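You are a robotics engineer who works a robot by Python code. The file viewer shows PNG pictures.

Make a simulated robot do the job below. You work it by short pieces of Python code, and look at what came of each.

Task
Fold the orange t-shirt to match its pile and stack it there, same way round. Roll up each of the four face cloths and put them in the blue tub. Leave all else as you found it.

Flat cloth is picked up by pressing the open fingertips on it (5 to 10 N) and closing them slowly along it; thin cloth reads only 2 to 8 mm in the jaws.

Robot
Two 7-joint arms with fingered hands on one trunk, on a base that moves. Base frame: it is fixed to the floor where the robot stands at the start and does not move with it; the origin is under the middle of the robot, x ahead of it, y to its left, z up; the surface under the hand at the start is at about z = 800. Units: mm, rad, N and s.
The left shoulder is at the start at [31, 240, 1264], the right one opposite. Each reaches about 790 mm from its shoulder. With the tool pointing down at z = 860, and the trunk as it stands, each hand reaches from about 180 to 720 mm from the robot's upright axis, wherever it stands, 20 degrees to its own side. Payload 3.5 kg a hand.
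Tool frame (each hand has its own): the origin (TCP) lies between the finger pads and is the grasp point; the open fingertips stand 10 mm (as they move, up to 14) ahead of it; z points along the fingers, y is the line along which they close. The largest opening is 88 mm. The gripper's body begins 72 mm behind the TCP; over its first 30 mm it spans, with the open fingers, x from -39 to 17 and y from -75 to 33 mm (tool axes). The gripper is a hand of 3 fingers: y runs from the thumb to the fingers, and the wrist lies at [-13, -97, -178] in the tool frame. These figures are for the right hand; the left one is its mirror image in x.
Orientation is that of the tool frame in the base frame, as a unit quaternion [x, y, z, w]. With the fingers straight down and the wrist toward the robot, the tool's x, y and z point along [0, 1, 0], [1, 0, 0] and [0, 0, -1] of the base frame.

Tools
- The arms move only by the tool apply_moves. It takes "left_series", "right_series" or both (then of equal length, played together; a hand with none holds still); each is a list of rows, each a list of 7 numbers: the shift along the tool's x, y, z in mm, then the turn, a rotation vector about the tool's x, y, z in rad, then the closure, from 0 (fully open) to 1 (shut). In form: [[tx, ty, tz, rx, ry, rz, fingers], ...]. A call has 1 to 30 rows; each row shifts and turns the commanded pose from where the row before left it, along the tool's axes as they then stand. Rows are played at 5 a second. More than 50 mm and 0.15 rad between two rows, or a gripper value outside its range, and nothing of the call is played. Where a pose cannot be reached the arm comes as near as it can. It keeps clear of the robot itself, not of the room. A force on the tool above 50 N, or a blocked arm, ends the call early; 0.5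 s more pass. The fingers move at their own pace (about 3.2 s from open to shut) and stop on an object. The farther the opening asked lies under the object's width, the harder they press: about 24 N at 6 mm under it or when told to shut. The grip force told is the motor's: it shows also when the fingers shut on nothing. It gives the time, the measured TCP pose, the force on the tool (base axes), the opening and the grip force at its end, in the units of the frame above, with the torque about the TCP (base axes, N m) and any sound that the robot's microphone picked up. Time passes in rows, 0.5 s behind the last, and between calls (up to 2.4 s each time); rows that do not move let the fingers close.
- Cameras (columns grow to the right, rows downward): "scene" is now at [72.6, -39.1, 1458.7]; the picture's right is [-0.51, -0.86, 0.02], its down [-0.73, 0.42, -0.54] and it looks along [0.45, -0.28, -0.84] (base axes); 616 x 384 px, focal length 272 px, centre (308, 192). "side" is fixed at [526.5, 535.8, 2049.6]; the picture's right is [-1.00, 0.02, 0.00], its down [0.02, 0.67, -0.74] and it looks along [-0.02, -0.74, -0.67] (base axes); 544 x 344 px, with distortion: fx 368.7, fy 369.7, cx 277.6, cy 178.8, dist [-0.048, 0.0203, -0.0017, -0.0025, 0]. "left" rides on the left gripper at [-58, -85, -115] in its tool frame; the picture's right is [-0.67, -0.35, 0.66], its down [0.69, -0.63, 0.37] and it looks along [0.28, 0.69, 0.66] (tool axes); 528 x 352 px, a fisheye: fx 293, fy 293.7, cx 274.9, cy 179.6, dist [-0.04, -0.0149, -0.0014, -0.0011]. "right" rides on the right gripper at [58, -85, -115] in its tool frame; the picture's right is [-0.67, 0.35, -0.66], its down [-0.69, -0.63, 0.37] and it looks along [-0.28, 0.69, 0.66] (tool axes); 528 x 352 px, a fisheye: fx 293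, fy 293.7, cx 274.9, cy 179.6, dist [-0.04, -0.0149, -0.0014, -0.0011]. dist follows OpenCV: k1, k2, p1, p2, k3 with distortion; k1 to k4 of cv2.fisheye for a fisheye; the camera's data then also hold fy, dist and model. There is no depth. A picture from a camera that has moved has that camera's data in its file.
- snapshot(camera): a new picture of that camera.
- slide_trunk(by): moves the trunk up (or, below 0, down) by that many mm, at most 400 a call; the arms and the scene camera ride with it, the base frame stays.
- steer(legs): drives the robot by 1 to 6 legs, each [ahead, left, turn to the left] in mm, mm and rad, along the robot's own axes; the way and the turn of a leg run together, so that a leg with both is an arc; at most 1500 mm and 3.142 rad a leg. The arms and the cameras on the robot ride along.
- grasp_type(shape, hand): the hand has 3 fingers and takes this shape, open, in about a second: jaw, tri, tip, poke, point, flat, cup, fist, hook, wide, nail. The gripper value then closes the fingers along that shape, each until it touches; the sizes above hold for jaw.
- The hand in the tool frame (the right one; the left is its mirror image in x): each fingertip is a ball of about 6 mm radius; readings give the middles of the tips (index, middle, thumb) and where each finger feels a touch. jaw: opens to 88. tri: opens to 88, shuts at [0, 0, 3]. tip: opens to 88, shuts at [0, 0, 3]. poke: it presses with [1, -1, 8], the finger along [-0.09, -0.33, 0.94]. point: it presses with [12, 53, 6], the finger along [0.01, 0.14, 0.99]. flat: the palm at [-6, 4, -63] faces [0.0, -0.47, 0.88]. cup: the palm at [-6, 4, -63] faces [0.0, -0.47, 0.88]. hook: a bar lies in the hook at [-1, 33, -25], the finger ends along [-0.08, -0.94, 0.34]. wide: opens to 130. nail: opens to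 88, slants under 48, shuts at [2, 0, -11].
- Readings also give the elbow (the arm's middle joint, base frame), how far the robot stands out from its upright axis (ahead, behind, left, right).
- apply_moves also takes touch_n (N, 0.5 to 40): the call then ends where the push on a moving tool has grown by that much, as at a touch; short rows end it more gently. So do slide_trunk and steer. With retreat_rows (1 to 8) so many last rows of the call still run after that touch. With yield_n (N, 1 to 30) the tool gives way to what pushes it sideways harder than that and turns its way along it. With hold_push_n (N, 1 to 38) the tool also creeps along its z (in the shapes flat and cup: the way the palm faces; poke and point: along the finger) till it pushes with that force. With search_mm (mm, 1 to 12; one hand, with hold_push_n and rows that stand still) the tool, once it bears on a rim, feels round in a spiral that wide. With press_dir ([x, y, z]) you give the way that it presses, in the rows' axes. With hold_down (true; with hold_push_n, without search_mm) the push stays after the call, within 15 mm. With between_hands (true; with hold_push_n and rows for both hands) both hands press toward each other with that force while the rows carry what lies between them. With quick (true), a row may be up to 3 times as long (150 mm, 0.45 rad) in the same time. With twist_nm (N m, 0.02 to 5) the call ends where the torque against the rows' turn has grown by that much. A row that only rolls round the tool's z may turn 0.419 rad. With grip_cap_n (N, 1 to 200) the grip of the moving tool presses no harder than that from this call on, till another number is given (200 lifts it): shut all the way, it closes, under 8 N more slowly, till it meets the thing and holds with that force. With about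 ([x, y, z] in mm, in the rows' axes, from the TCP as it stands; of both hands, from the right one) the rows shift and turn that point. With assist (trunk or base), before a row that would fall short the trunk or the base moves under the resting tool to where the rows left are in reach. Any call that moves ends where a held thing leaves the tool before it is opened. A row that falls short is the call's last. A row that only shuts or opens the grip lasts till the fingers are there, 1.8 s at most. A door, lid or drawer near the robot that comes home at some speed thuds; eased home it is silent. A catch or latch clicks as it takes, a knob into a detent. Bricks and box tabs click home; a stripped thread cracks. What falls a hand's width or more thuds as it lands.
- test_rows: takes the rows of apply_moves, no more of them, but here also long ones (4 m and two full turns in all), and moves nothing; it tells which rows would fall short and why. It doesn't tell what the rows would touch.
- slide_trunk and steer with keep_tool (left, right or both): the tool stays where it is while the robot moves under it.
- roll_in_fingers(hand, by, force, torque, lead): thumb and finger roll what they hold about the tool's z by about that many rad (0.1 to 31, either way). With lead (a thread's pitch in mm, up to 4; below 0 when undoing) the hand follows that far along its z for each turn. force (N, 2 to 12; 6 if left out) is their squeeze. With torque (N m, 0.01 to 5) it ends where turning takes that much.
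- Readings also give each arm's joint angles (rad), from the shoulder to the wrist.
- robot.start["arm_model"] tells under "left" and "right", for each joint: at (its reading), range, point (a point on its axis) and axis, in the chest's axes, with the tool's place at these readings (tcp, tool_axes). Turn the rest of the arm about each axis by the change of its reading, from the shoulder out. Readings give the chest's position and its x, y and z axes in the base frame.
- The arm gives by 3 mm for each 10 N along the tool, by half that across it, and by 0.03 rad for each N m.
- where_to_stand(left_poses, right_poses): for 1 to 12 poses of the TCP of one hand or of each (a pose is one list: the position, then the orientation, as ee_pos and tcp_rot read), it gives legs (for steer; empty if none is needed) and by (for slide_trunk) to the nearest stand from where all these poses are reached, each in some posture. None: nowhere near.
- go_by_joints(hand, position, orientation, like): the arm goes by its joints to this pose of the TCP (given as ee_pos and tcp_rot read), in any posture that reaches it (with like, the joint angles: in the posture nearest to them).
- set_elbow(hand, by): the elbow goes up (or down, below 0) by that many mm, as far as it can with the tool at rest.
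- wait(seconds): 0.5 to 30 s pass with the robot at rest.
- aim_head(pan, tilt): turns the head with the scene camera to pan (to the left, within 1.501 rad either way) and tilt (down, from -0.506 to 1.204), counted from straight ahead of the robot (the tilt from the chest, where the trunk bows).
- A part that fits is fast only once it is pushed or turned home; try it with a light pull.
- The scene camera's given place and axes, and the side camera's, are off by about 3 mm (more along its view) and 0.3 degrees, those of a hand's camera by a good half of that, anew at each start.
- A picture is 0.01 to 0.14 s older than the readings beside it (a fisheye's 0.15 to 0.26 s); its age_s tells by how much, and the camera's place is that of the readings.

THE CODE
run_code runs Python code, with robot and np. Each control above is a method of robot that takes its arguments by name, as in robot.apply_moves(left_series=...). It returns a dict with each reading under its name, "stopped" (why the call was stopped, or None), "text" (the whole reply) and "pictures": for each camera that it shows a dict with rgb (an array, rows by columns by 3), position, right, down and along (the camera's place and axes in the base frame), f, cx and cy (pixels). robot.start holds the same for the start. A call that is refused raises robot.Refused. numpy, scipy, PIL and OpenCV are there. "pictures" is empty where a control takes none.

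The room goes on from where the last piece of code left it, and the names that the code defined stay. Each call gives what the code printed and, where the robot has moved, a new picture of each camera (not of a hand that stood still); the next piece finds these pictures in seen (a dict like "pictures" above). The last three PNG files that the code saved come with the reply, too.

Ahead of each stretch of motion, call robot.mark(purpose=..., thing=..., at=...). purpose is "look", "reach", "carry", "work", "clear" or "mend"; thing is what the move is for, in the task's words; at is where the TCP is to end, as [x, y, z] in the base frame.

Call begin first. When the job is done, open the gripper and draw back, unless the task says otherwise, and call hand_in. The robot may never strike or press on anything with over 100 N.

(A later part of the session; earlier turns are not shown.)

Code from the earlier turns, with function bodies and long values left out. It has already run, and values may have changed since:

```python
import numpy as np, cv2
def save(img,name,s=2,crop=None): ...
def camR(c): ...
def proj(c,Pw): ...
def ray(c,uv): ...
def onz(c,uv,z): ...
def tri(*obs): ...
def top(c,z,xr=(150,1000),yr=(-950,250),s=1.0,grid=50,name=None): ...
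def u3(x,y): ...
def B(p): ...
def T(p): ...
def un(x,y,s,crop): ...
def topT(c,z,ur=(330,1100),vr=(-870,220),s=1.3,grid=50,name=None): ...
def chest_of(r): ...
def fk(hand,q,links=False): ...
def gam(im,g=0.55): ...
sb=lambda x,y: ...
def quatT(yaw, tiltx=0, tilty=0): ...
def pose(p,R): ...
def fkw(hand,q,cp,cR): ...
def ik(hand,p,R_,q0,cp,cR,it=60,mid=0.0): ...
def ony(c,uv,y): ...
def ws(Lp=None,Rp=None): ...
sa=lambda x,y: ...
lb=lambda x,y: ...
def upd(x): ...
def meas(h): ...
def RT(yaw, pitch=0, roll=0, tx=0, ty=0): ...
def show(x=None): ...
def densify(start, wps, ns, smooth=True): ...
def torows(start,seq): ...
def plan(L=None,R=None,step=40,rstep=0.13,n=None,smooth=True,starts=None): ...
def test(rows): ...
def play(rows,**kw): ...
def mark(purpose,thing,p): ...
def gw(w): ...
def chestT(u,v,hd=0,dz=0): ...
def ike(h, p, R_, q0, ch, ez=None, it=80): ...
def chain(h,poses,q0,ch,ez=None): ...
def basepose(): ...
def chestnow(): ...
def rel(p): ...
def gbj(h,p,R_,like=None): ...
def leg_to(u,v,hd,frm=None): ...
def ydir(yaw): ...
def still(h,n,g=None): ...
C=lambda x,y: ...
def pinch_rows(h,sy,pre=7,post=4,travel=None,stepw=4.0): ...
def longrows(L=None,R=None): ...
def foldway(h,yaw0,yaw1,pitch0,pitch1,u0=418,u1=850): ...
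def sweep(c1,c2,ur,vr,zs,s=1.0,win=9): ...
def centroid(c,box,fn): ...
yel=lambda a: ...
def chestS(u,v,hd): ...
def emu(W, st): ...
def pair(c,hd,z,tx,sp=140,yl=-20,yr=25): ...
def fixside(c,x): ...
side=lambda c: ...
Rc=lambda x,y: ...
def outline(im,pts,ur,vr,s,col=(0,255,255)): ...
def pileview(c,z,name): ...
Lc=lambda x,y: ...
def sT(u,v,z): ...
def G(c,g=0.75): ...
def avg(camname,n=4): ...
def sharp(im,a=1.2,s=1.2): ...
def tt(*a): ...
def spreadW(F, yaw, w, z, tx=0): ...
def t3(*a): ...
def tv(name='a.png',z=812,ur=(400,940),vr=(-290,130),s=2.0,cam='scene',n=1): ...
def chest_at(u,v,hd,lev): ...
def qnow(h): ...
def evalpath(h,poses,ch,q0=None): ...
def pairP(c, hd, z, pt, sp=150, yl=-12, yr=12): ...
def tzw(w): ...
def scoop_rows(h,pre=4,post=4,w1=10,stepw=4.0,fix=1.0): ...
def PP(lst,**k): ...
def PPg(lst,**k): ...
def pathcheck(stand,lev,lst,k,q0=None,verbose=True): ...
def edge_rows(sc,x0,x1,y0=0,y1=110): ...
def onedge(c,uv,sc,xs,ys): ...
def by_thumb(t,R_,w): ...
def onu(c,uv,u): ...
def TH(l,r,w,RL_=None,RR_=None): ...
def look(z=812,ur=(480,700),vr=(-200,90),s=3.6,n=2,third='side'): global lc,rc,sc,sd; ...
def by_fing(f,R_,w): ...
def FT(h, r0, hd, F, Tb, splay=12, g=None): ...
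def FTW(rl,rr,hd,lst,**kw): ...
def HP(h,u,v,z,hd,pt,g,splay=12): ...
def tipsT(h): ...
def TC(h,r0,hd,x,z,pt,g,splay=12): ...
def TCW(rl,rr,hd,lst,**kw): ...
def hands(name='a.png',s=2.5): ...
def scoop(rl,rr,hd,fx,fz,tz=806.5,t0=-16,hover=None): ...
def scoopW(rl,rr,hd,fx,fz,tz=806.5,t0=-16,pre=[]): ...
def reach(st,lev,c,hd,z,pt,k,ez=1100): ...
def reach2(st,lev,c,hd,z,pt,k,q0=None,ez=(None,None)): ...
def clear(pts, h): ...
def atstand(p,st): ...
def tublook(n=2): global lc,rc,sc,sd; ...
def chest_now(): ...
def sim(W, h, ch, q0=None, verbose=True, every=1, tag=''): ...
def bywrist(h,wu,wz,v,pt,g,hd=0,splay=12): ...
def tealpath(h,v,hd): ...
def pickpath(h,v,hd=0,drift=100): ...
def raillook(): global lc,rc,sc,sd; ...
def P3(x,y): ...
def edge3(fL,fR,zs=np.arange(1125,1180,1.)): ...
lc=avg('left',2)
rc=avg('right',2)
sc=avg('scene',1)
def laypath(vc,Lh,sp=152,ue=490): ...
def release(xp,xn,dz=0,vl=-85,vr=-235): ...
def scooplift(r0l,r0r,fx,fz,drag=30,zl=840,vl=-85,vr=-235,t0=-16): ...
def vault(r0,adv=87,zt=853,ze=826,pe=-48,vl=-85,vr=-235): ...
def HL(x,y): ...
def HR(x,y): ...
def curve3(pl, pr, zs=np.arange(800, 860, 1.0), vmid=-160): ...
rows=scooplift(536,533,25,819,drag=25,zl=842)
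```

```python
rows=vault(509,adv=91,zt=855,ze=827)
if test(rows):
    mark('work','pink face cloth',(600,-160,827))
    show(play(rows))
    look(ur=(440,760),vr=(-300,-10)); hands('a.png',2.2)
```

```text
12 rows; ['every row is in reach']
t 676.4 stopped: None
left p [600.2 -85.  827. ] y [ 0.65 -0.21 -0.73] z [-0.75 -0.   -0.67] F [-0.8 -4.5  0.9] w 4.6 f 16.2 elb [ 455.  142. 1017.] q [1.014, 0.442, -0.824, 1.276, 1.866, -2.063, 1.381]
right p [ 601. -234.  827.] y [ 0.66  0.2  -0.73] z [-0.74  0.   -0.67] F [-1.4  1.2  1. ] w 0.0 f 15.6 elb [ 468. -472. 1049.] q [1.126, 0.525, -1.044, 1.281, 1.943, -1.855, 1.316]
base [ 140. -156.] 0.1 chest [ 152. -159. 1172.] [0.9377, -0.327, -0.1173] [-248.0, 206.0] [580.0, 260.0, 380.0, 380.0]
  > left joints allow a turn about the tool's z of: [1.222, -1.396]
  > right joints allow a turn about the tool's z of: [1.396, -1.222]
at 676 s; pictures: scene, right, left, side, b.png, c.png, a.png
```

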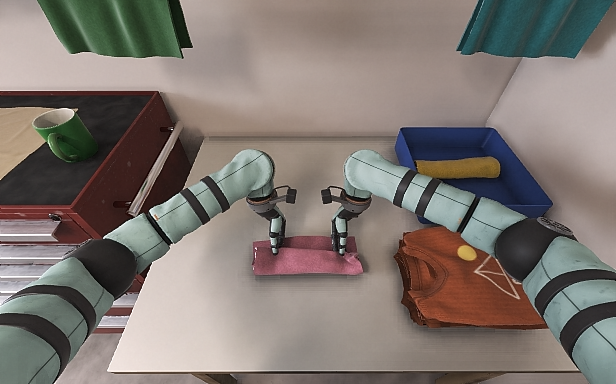

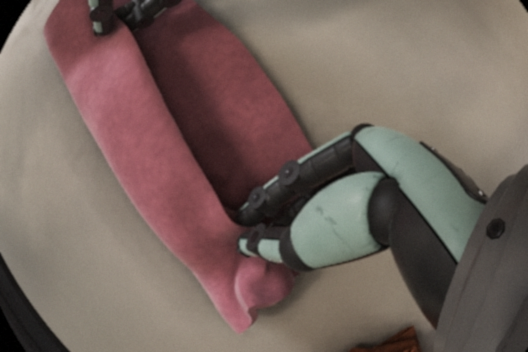

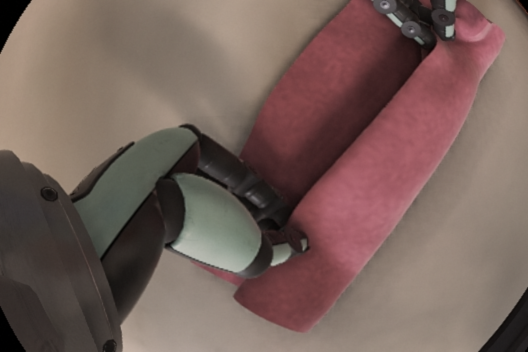

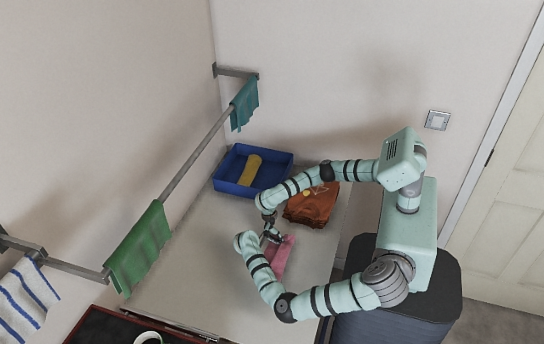

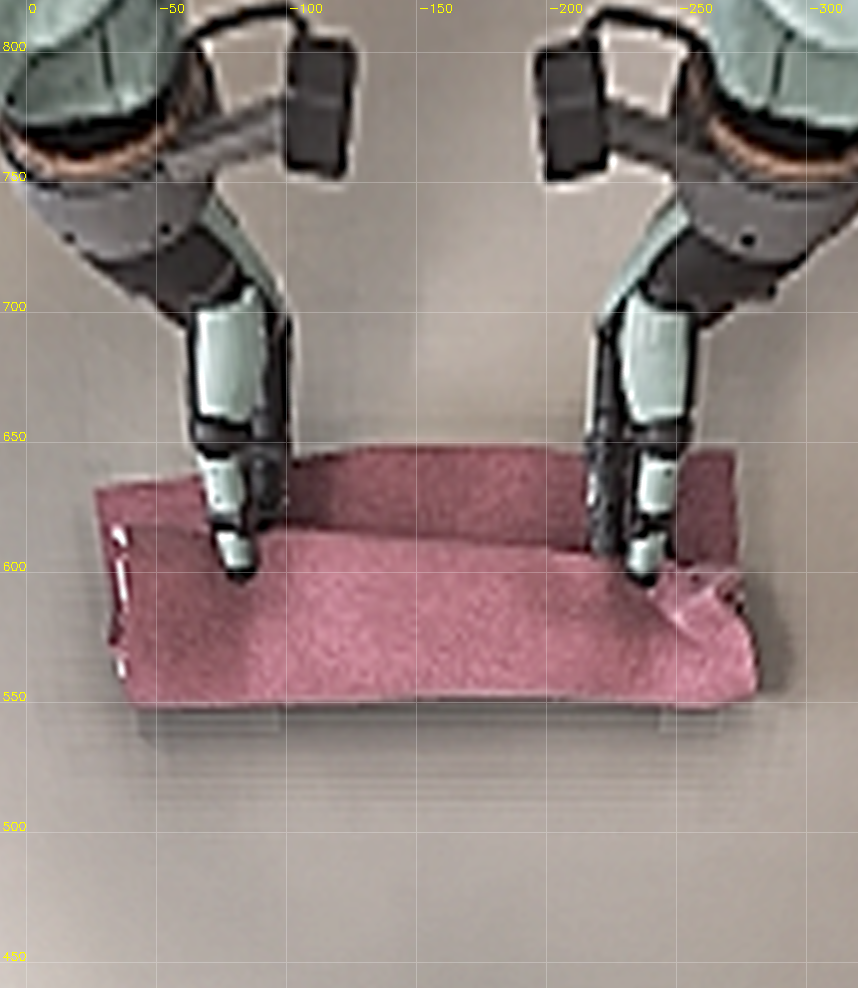

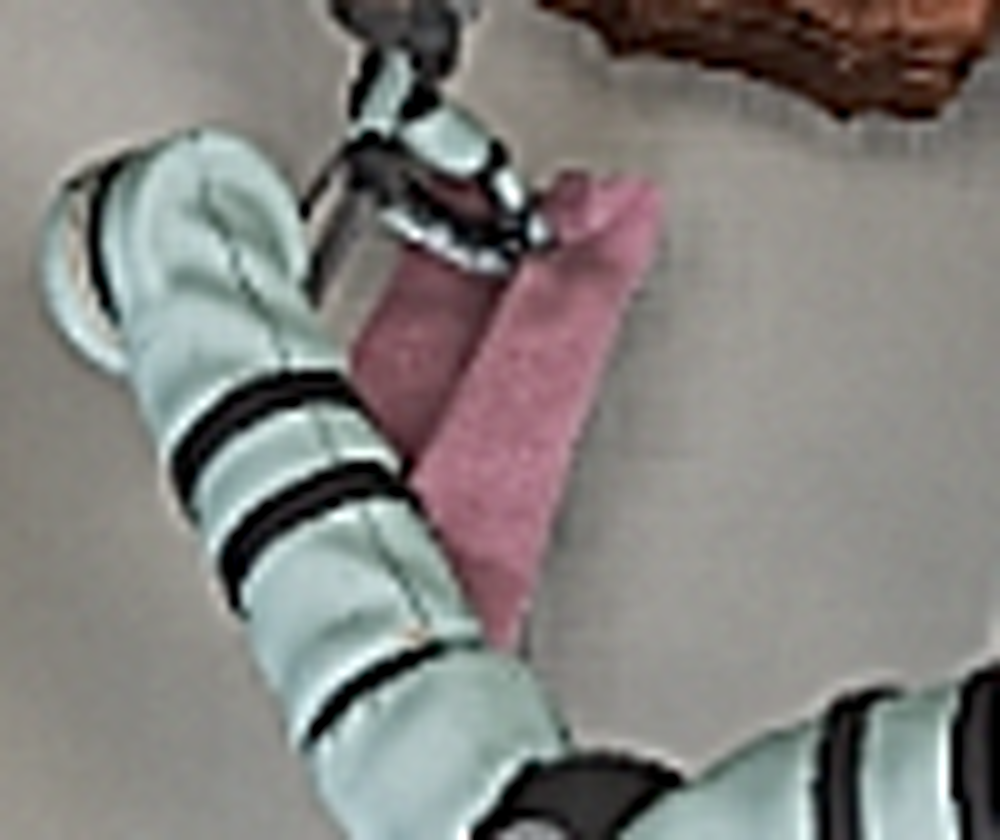

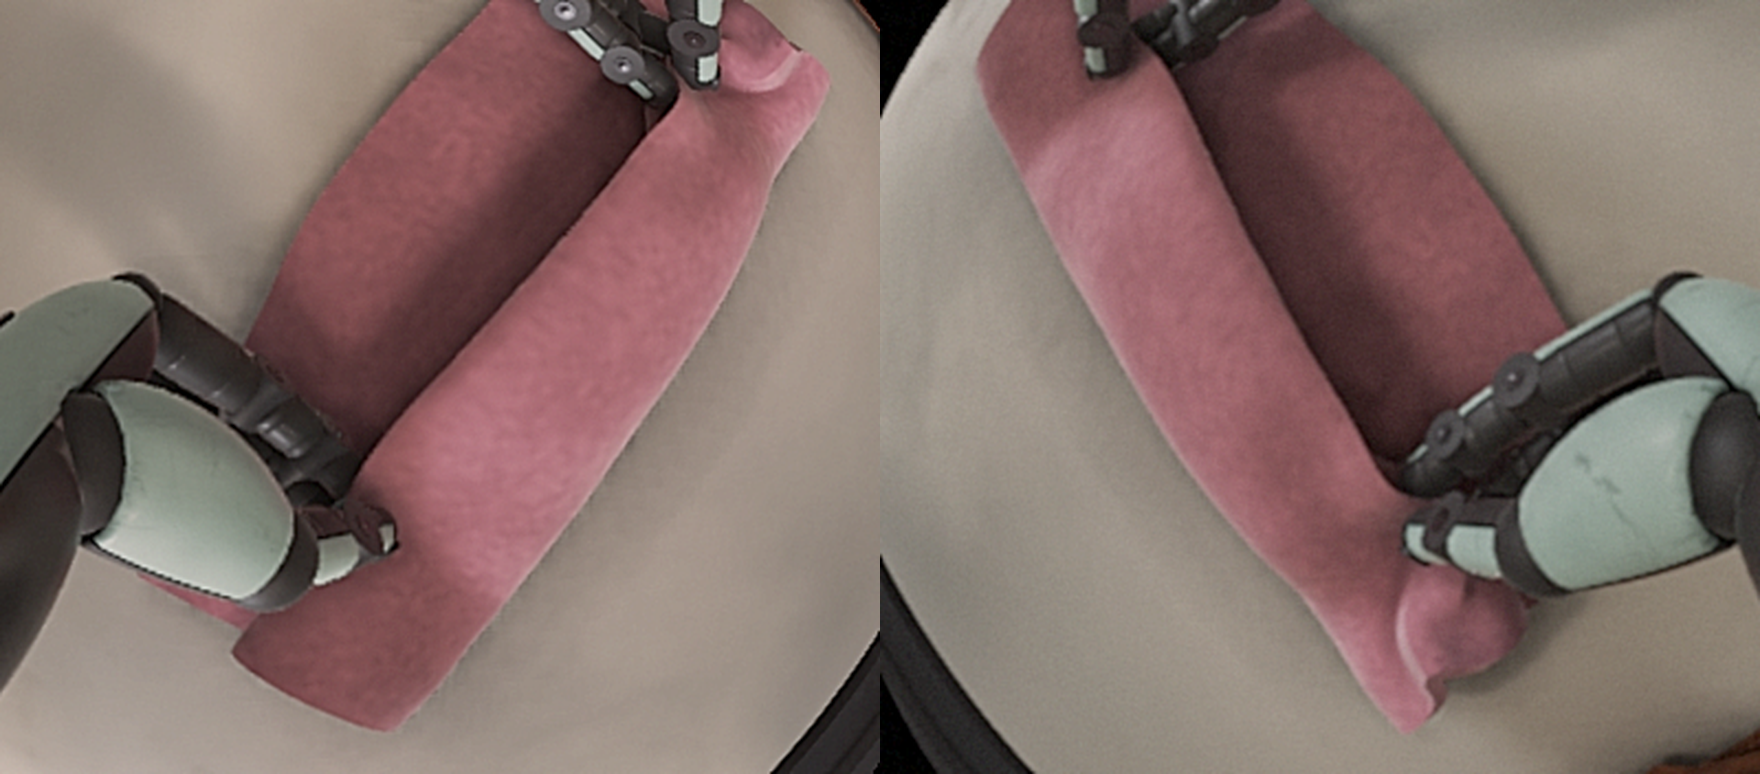

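```python
xp=601
L,R=FTW((0,-85),(0,-235),0,[((xp+10,819),(xp-9,832)),((xp+27,822),(xp-9,836))])
rows,_=plan(L=L,R=R,n=[3,3])
if test(rows):
    mark('clear','pink face cloth',(612,-160,830))
    show(play(rows))
    look(ur=(440,760),vr=(-300,-10)); hands('a.png',2.2)
```

```text
6 rows; ['every row is in reach']
t 678.0 stopped: None
left p [611.5 -84.7 832.6] y [ 0.91 -0.21 -0.35] z [-0.36  0.   -0.93] F [-1.1 -2.4 -1.6] w 27.3 f 0.1 elb [425. 182. 995.] q [0.871, 0.546, -0.819, 1.71, 1.351, -1.845, 1.428]
right p [ 610.3 -236.3  832. ] y [ 0.91  0.21 -0.36] z [-0.37  0.   -0.93] F [-2.6  1.5 -1.4] w 28.1 f 0.1 elb [ 444. -519. 1039.] q [1.016, 0.663, -1.035, 1.717, 1.408, -1.644, 1.461]
base [ 140. -156.] 0.1 chest [ 151. -159. 1172.] [0.9378, -0.3271, -0.1163] [-248.0, 206.0] [530.0, 260.0, 410.0, 430.0]
  > left joints allow a turn about the tool's z of: [2.094, -1.745]
  > right joints allow a turn about the tool's z of: [1.745, -2.094]
at 678 s; pictures: scene, right, left, side, b.png, c.png, a.png
```

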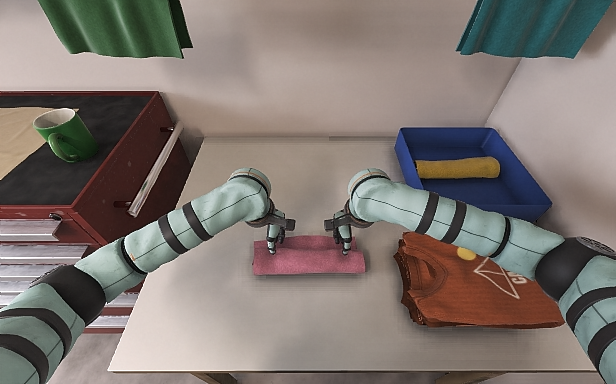

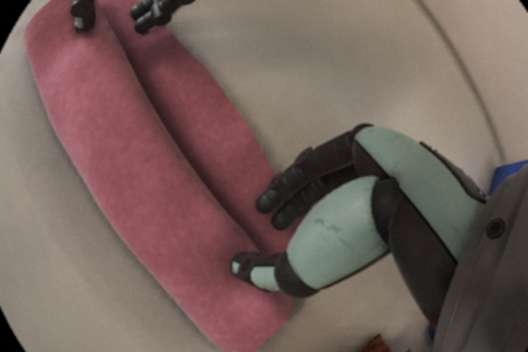

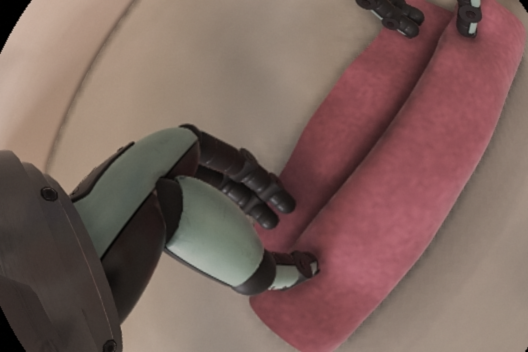

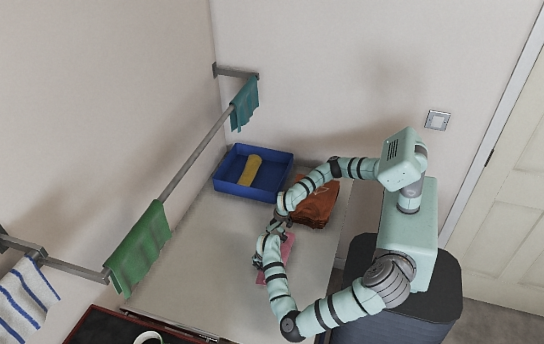

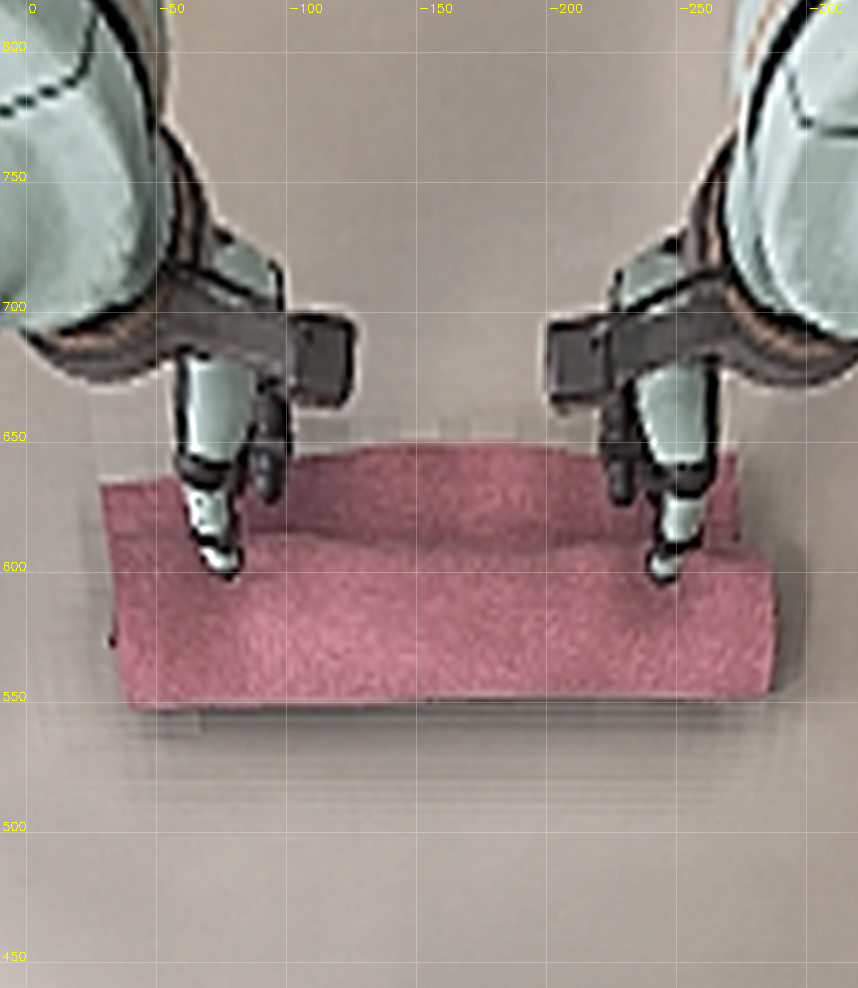

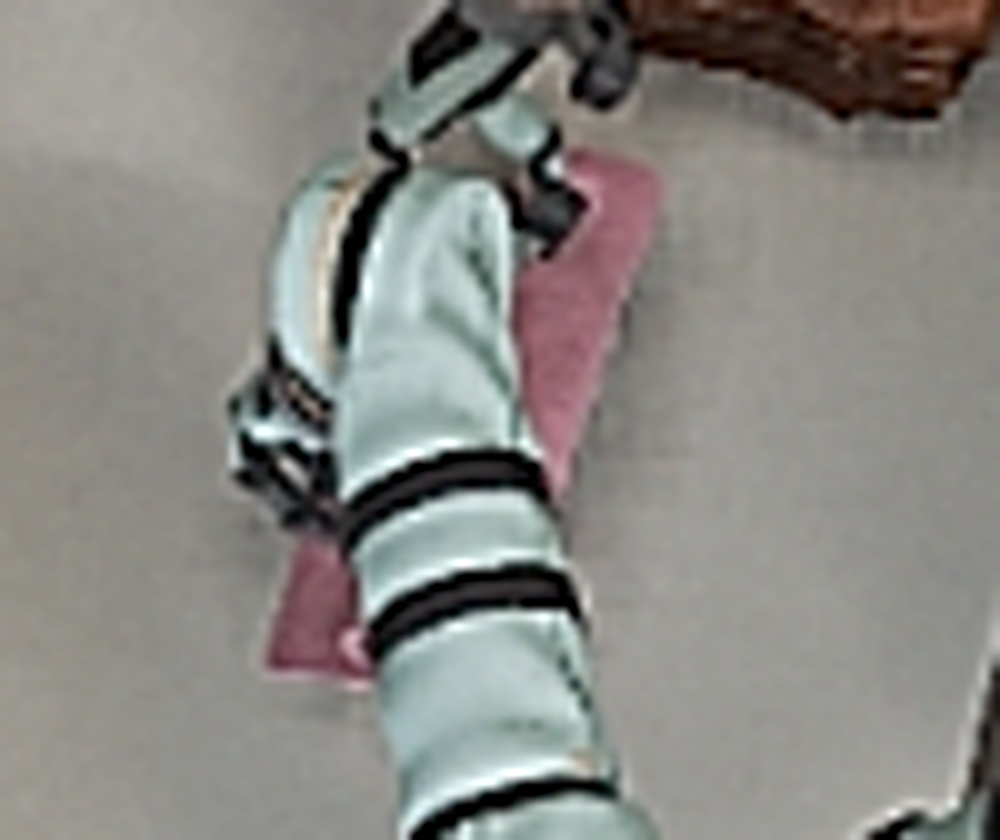

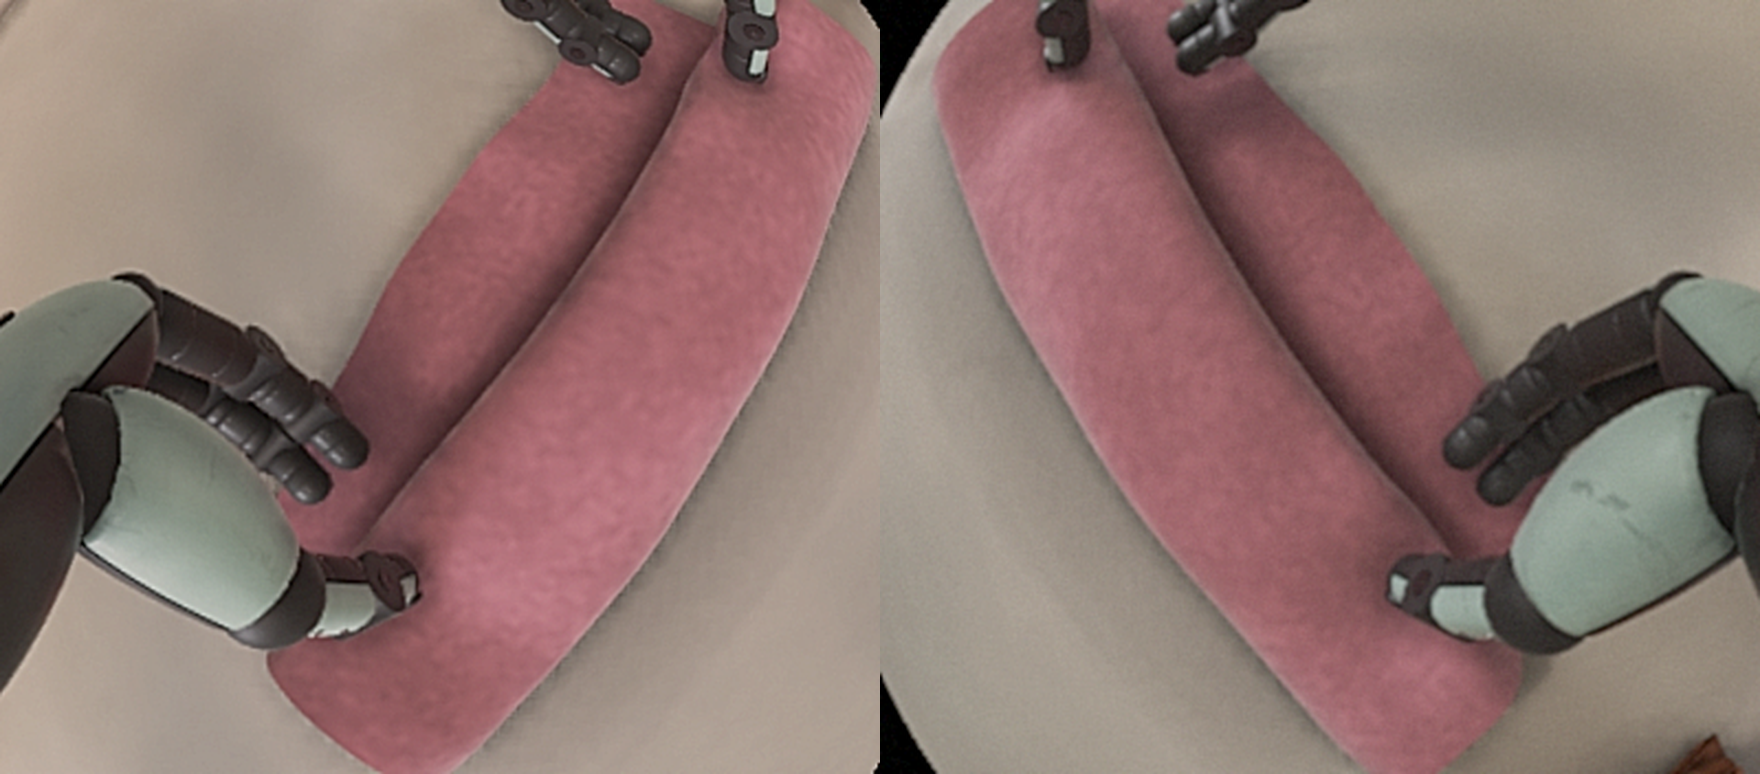

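```python
L,R=FTW((0,-85),(0,-235),0,[((xp+25,858),(xp-13,858)),((550+33,858),(550-17,843))])
rows,_=plan(L=L,R=R,n=[3,3])
if test(rows):
    mark('reach','pink face cloth',(558,-160,853))
    show(play(rows))
    look(ur=(440,760),vr=(-300,-10)); hands('a.png',2.2)
```

```text
6 rows; ['every row is in reach']
t 679.7 stopped: None
left p [556.6 -84.5 853.4] y [ 0.94 -0.2   0.29] z [ 0.29 -0.01 -0.96] F [ 0.3 -0.5 -0.7] w 39.7 f 0.0 elb [343. 222. 946.] q [0.564, 0.628, -1.005, 2.244, 0.403, -1.758, 1.632]
right p [ 556.5 -234.3  853.4] y [0.94 0.21 0.29] z [ 0.29  0.   -0.96] F [-1.7  1.2  1.6] w 40.6 f 0.1 elb [ 381. -552.  984.] q [0.738, 0.719, -1.18, 2.25, 0.468, -1.78, 1.84]
base [ 140. -156.] 0.1 chest [ 149. -159. 1172.] [0.9379, -0.3271, -0.1152] [-248.0, 206.0] [460.0, 260.0, 450.0, 460.0]
  > left joints allow a turn about the tool's z of: [1.571, -1.047]
  > right joints allow a turn about the tool's z of: [1.222, -1.745]
at 680 s; pictures: scene, right, left, side, b.png, c.png, a.png
```

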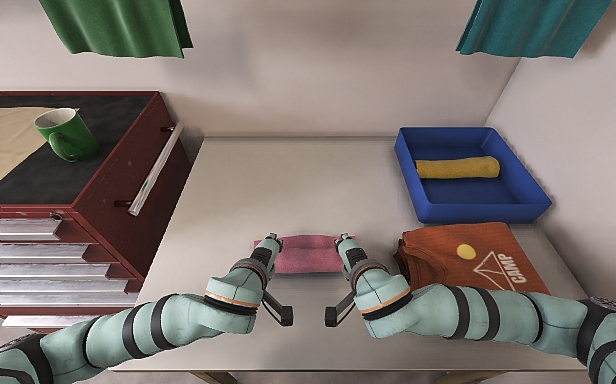

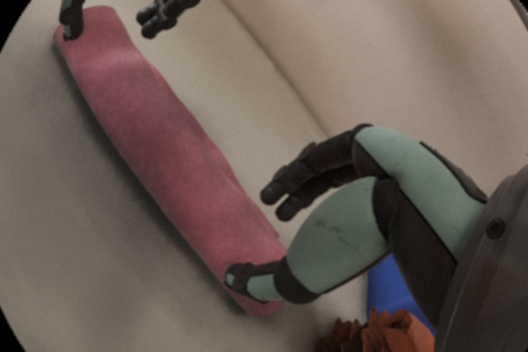

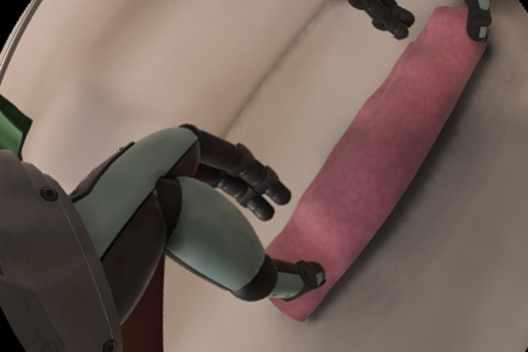

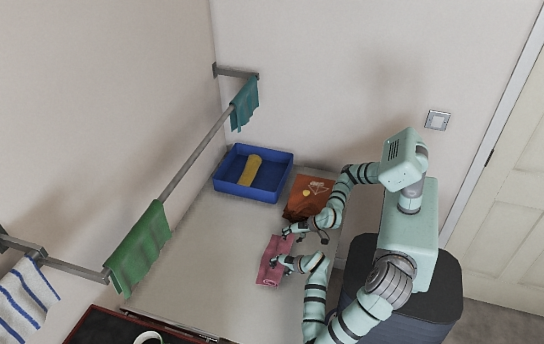

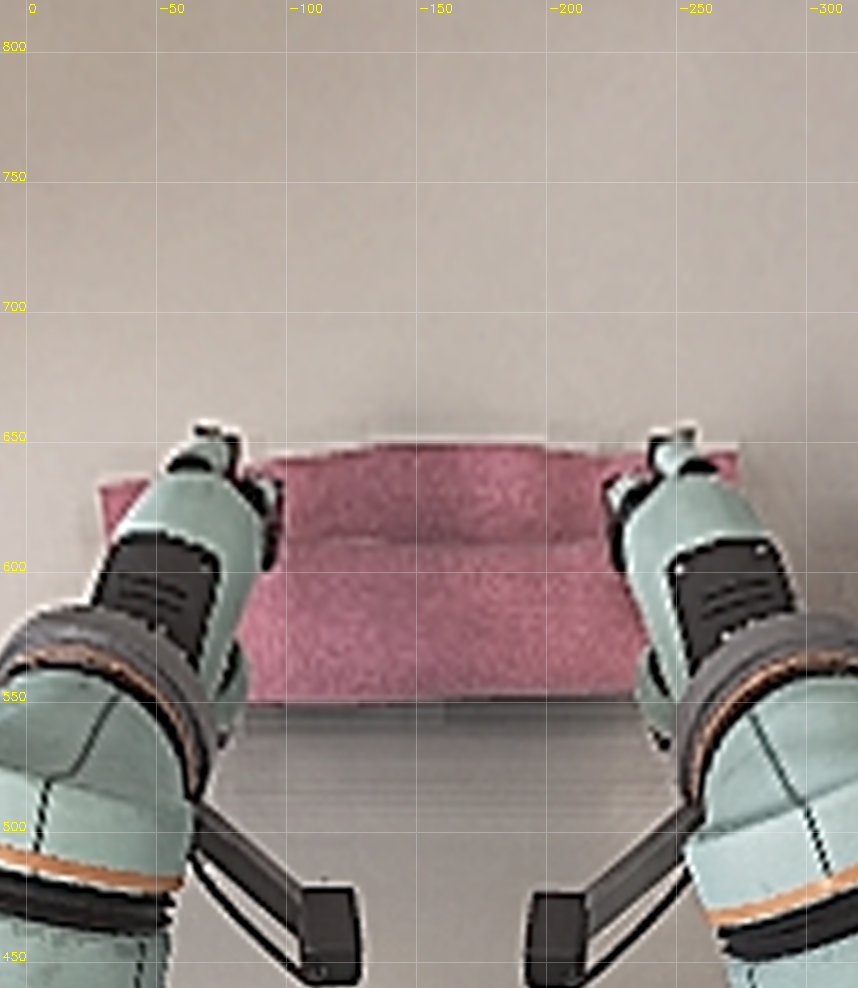

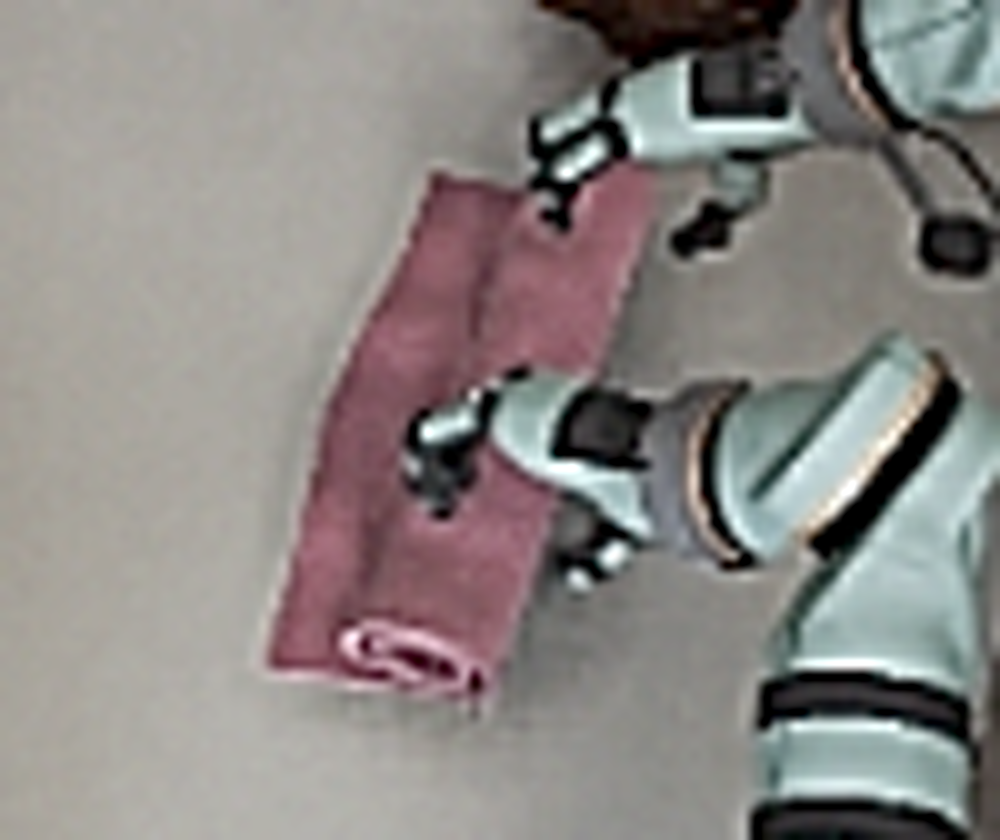

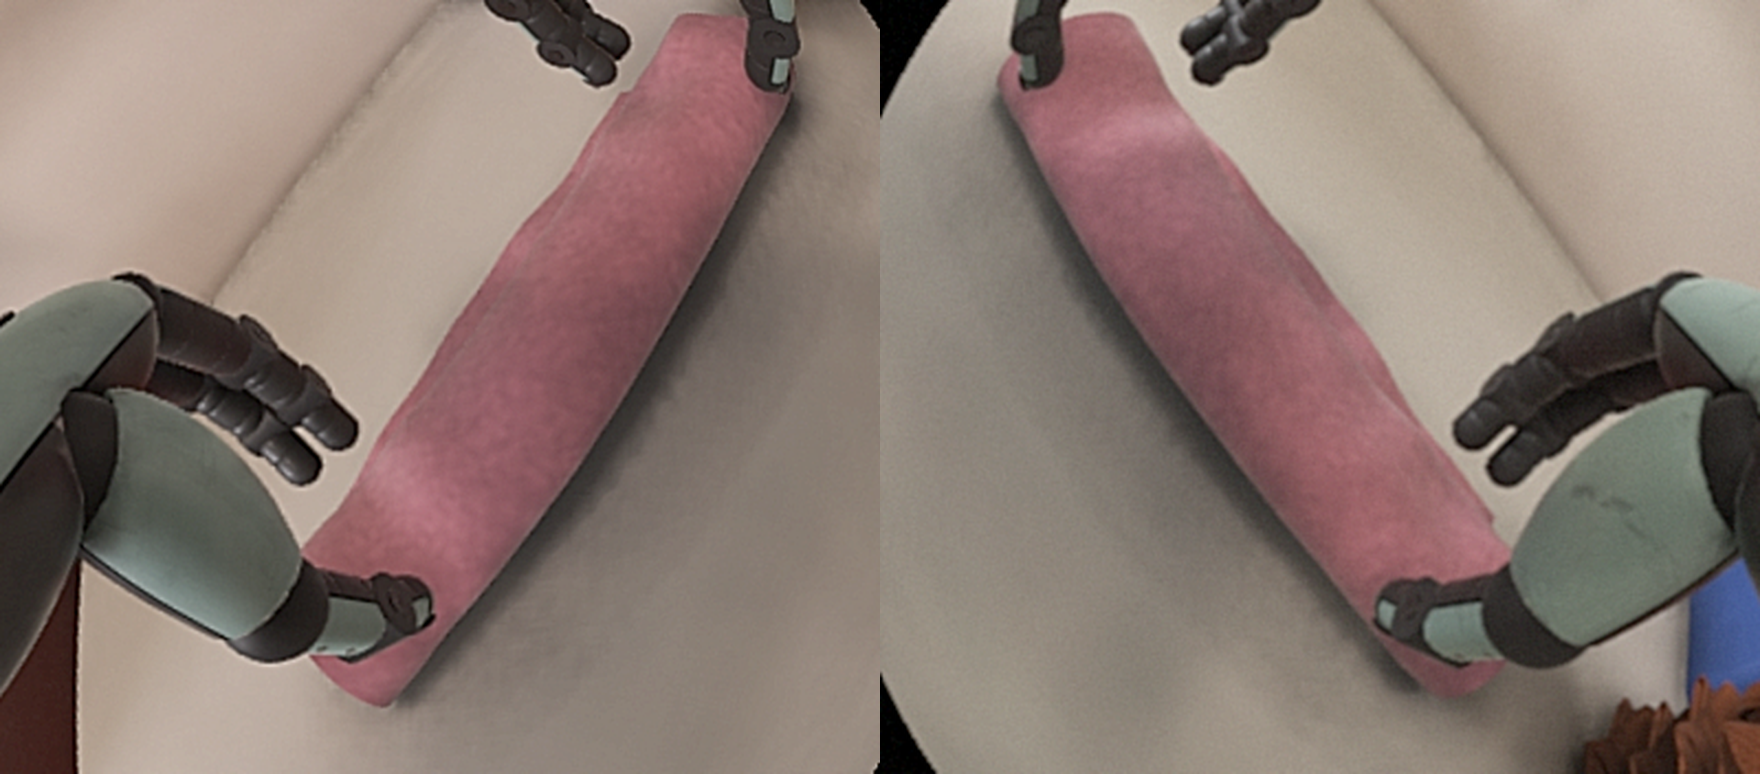

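```python
rows=scooplift(550,553,26,820,drag=0,zl=843)
if test(rows):
    mark('work','pink face cloth',(568,-160,843))
    show(play(rows,grip_cap_n=14))
    look(ur=(440,760),vr=(-300,-10)); hands('a.png',2.2)
```

```text
17 rows; ['every row is in reach']
t 683.5 stopped: None
left p [568.3 -85.9 842.7] y [ 0.95 -0.21  0.24] z [ 0.24 -0.   -0.97] F [ 0.2 -1.4 -2.3] w 3.8 f 14.0 elb [352. 219. 949.] q [0.592, 0.621, -0.991, 2.183, 0.463, -1.719, 1.607]
right p [ 569.2 -235.   843.2] y [0.95 0.21 0.24] z [ 0.24 -0.   -0.97] F [-2.4  2.4 -0.6] w 13.9 f 14.1 elb [ 386. -551.  989.] q [0.761, 0.719, -1.162, 2.189, 0.525, -1.716, 1.794]
base [ 140. -156.] 0.1 chest [ 150. -159. 1172.] [0.9379, -0.3271, -0.1159] [-248.0, 206.0] [470.0, 260.0, 450.0, 460.0]
  > left joints allow a turn about the tool's z of: [1.396, -1.047]
  > right joints allow a turn about the tool's z of: [1.222, -1.396]
at 683 s; pictures: scene, right, left, side, b.png, c.png, a.png
```

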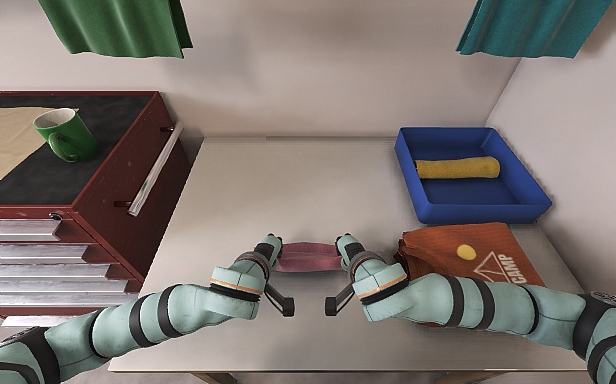

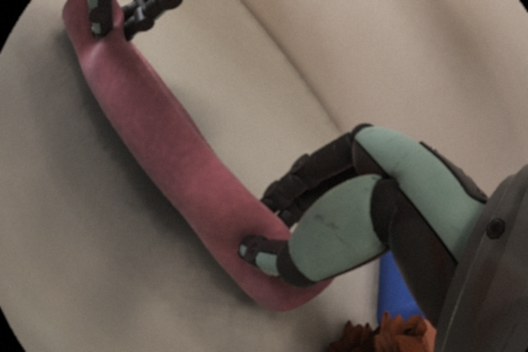

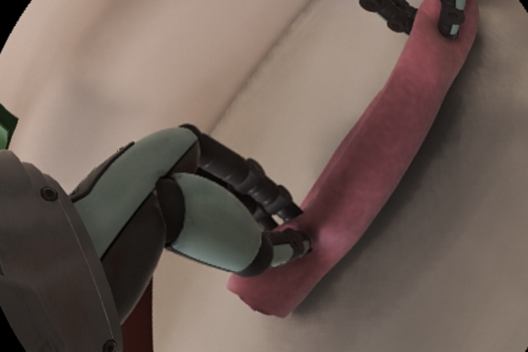

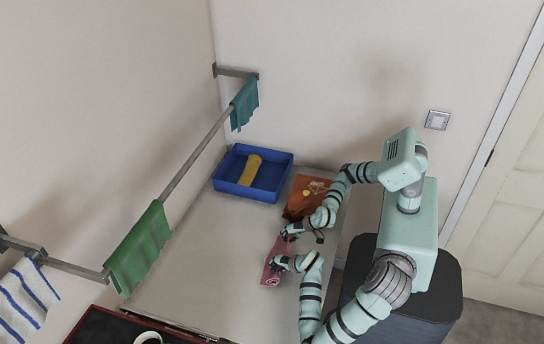

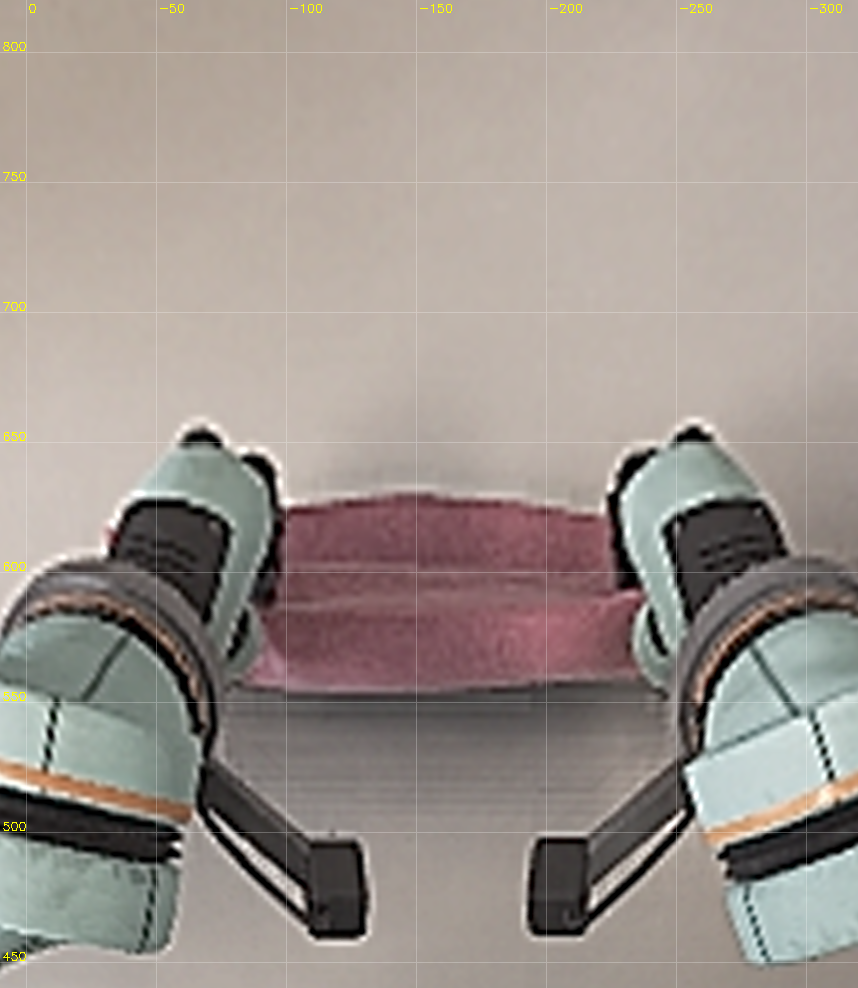

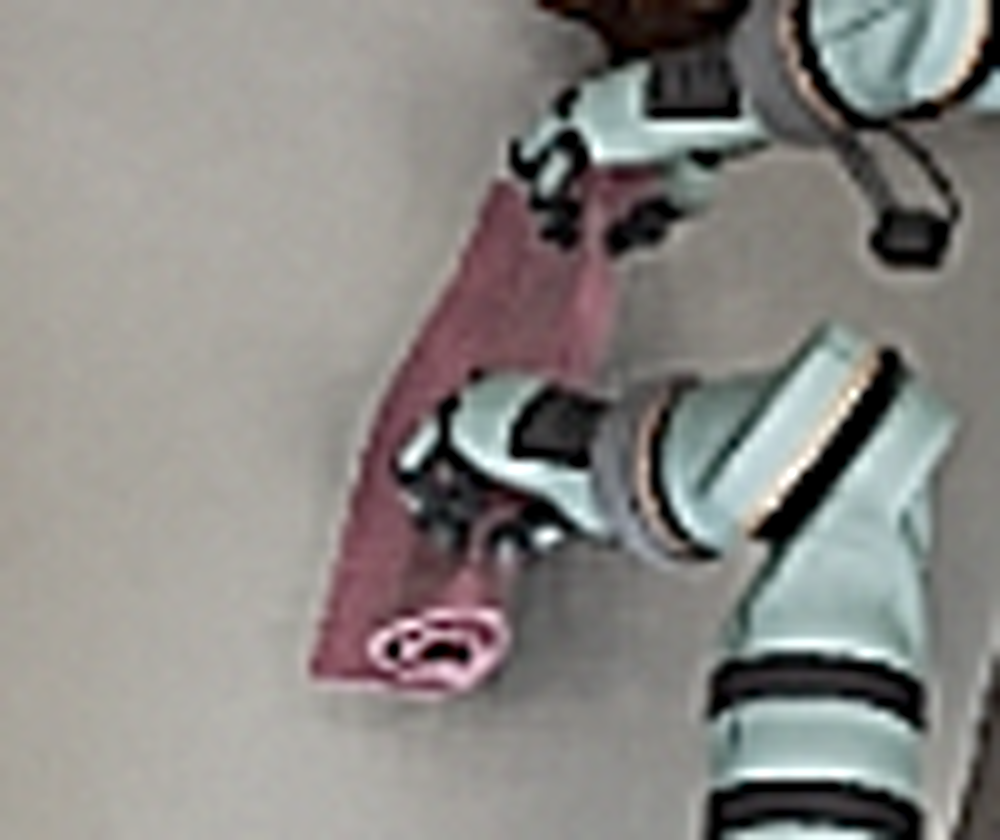

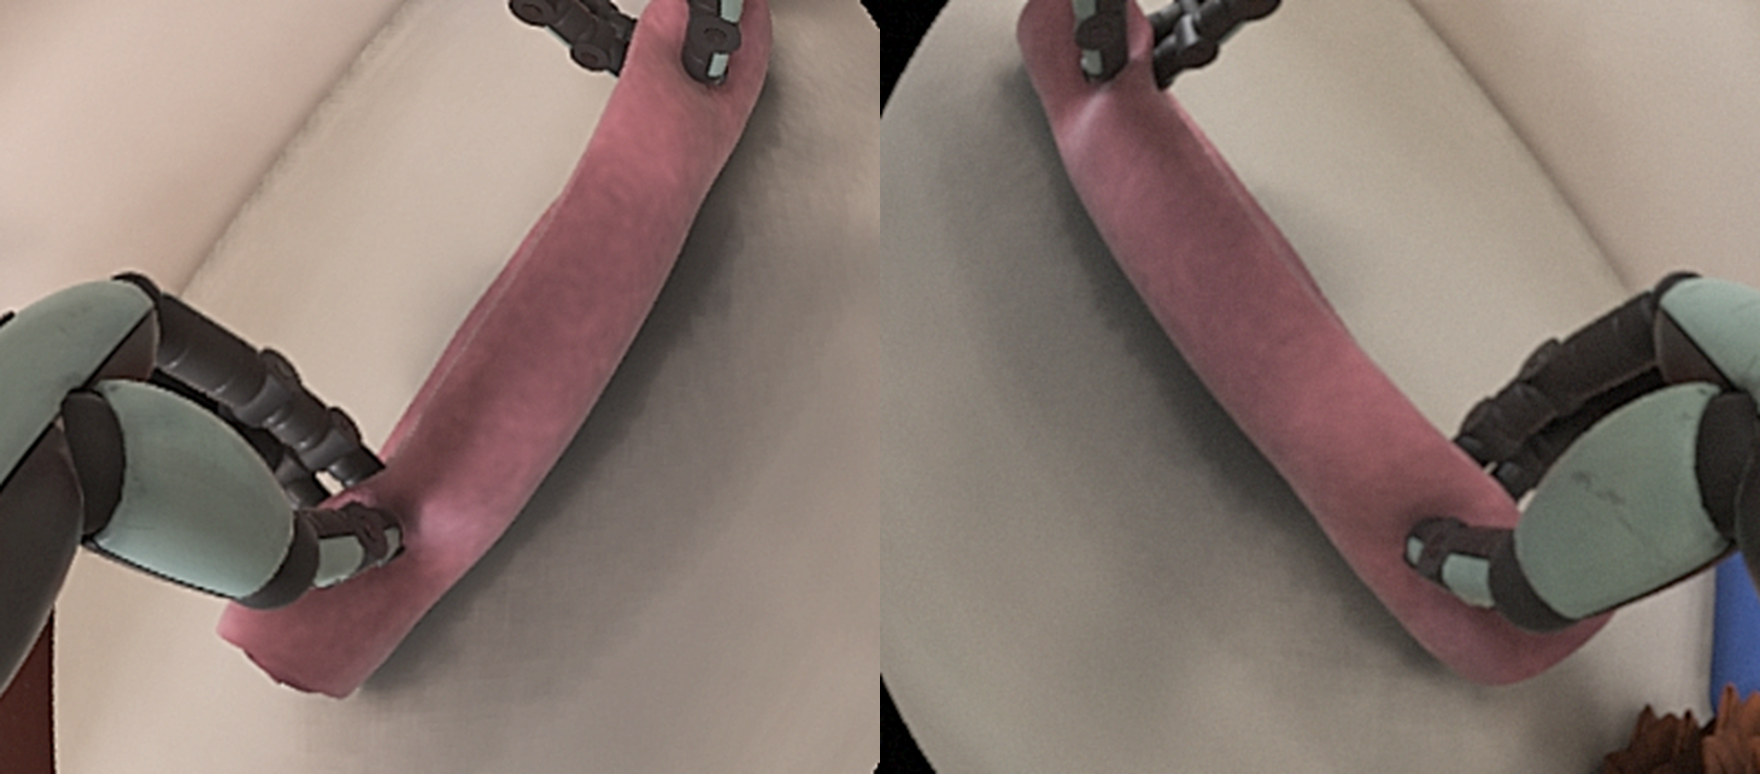

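```python
rows=vault(551,adv=92,zt=856,ze=829)
if test(rows):
    mark('work','pink face cloth',(643,-160,829))
    show(play(rows))
    look(ur=(440,760),vr=(-300,-10)); hands('a.png',2.2)
```

```text
12 rows; ['every row is in reach']
t 686.5 stopped: None
left p [643.6 -85.3 828.8] y [ 0.65 -0.21 -0.73] z [-0.75  0.01 -0.67] F [ 0.2 -3.4  1. ] w 3.5 f 13.6 elb [ 471.  103. 1034.] q [1.108, 0.335, -0.761, 0.977, 1.801, -2.054, 1.204]
right p [ 643.  -234.6  828.8] y [ 0.65  0.21 -0.73] z [-0.74  0.   -0.67] F [-2.4  0.8 -0.3] w 8.7 f 14.5 elb [ 480. -436. 1059.] q [1.196, 0.421, -1.007, 0.99, 1.946, -1.868, 1.147]
base [ 140. -156.] 0.1 chest [ 151. -159. 1173.] [0.9378, -0.3271, -0.1165] [-248.0, 206.0] [630.0, 260.0, 340.0, 350.0]
  > left joints allow a turn about the tool's z of: [0.873, -1.047]
  > right joints allow a turn about the tool's z of: [1.047, -0.873]
at 686 s; pictures: scene, right, left, side, b.png, c.png, a.png
```

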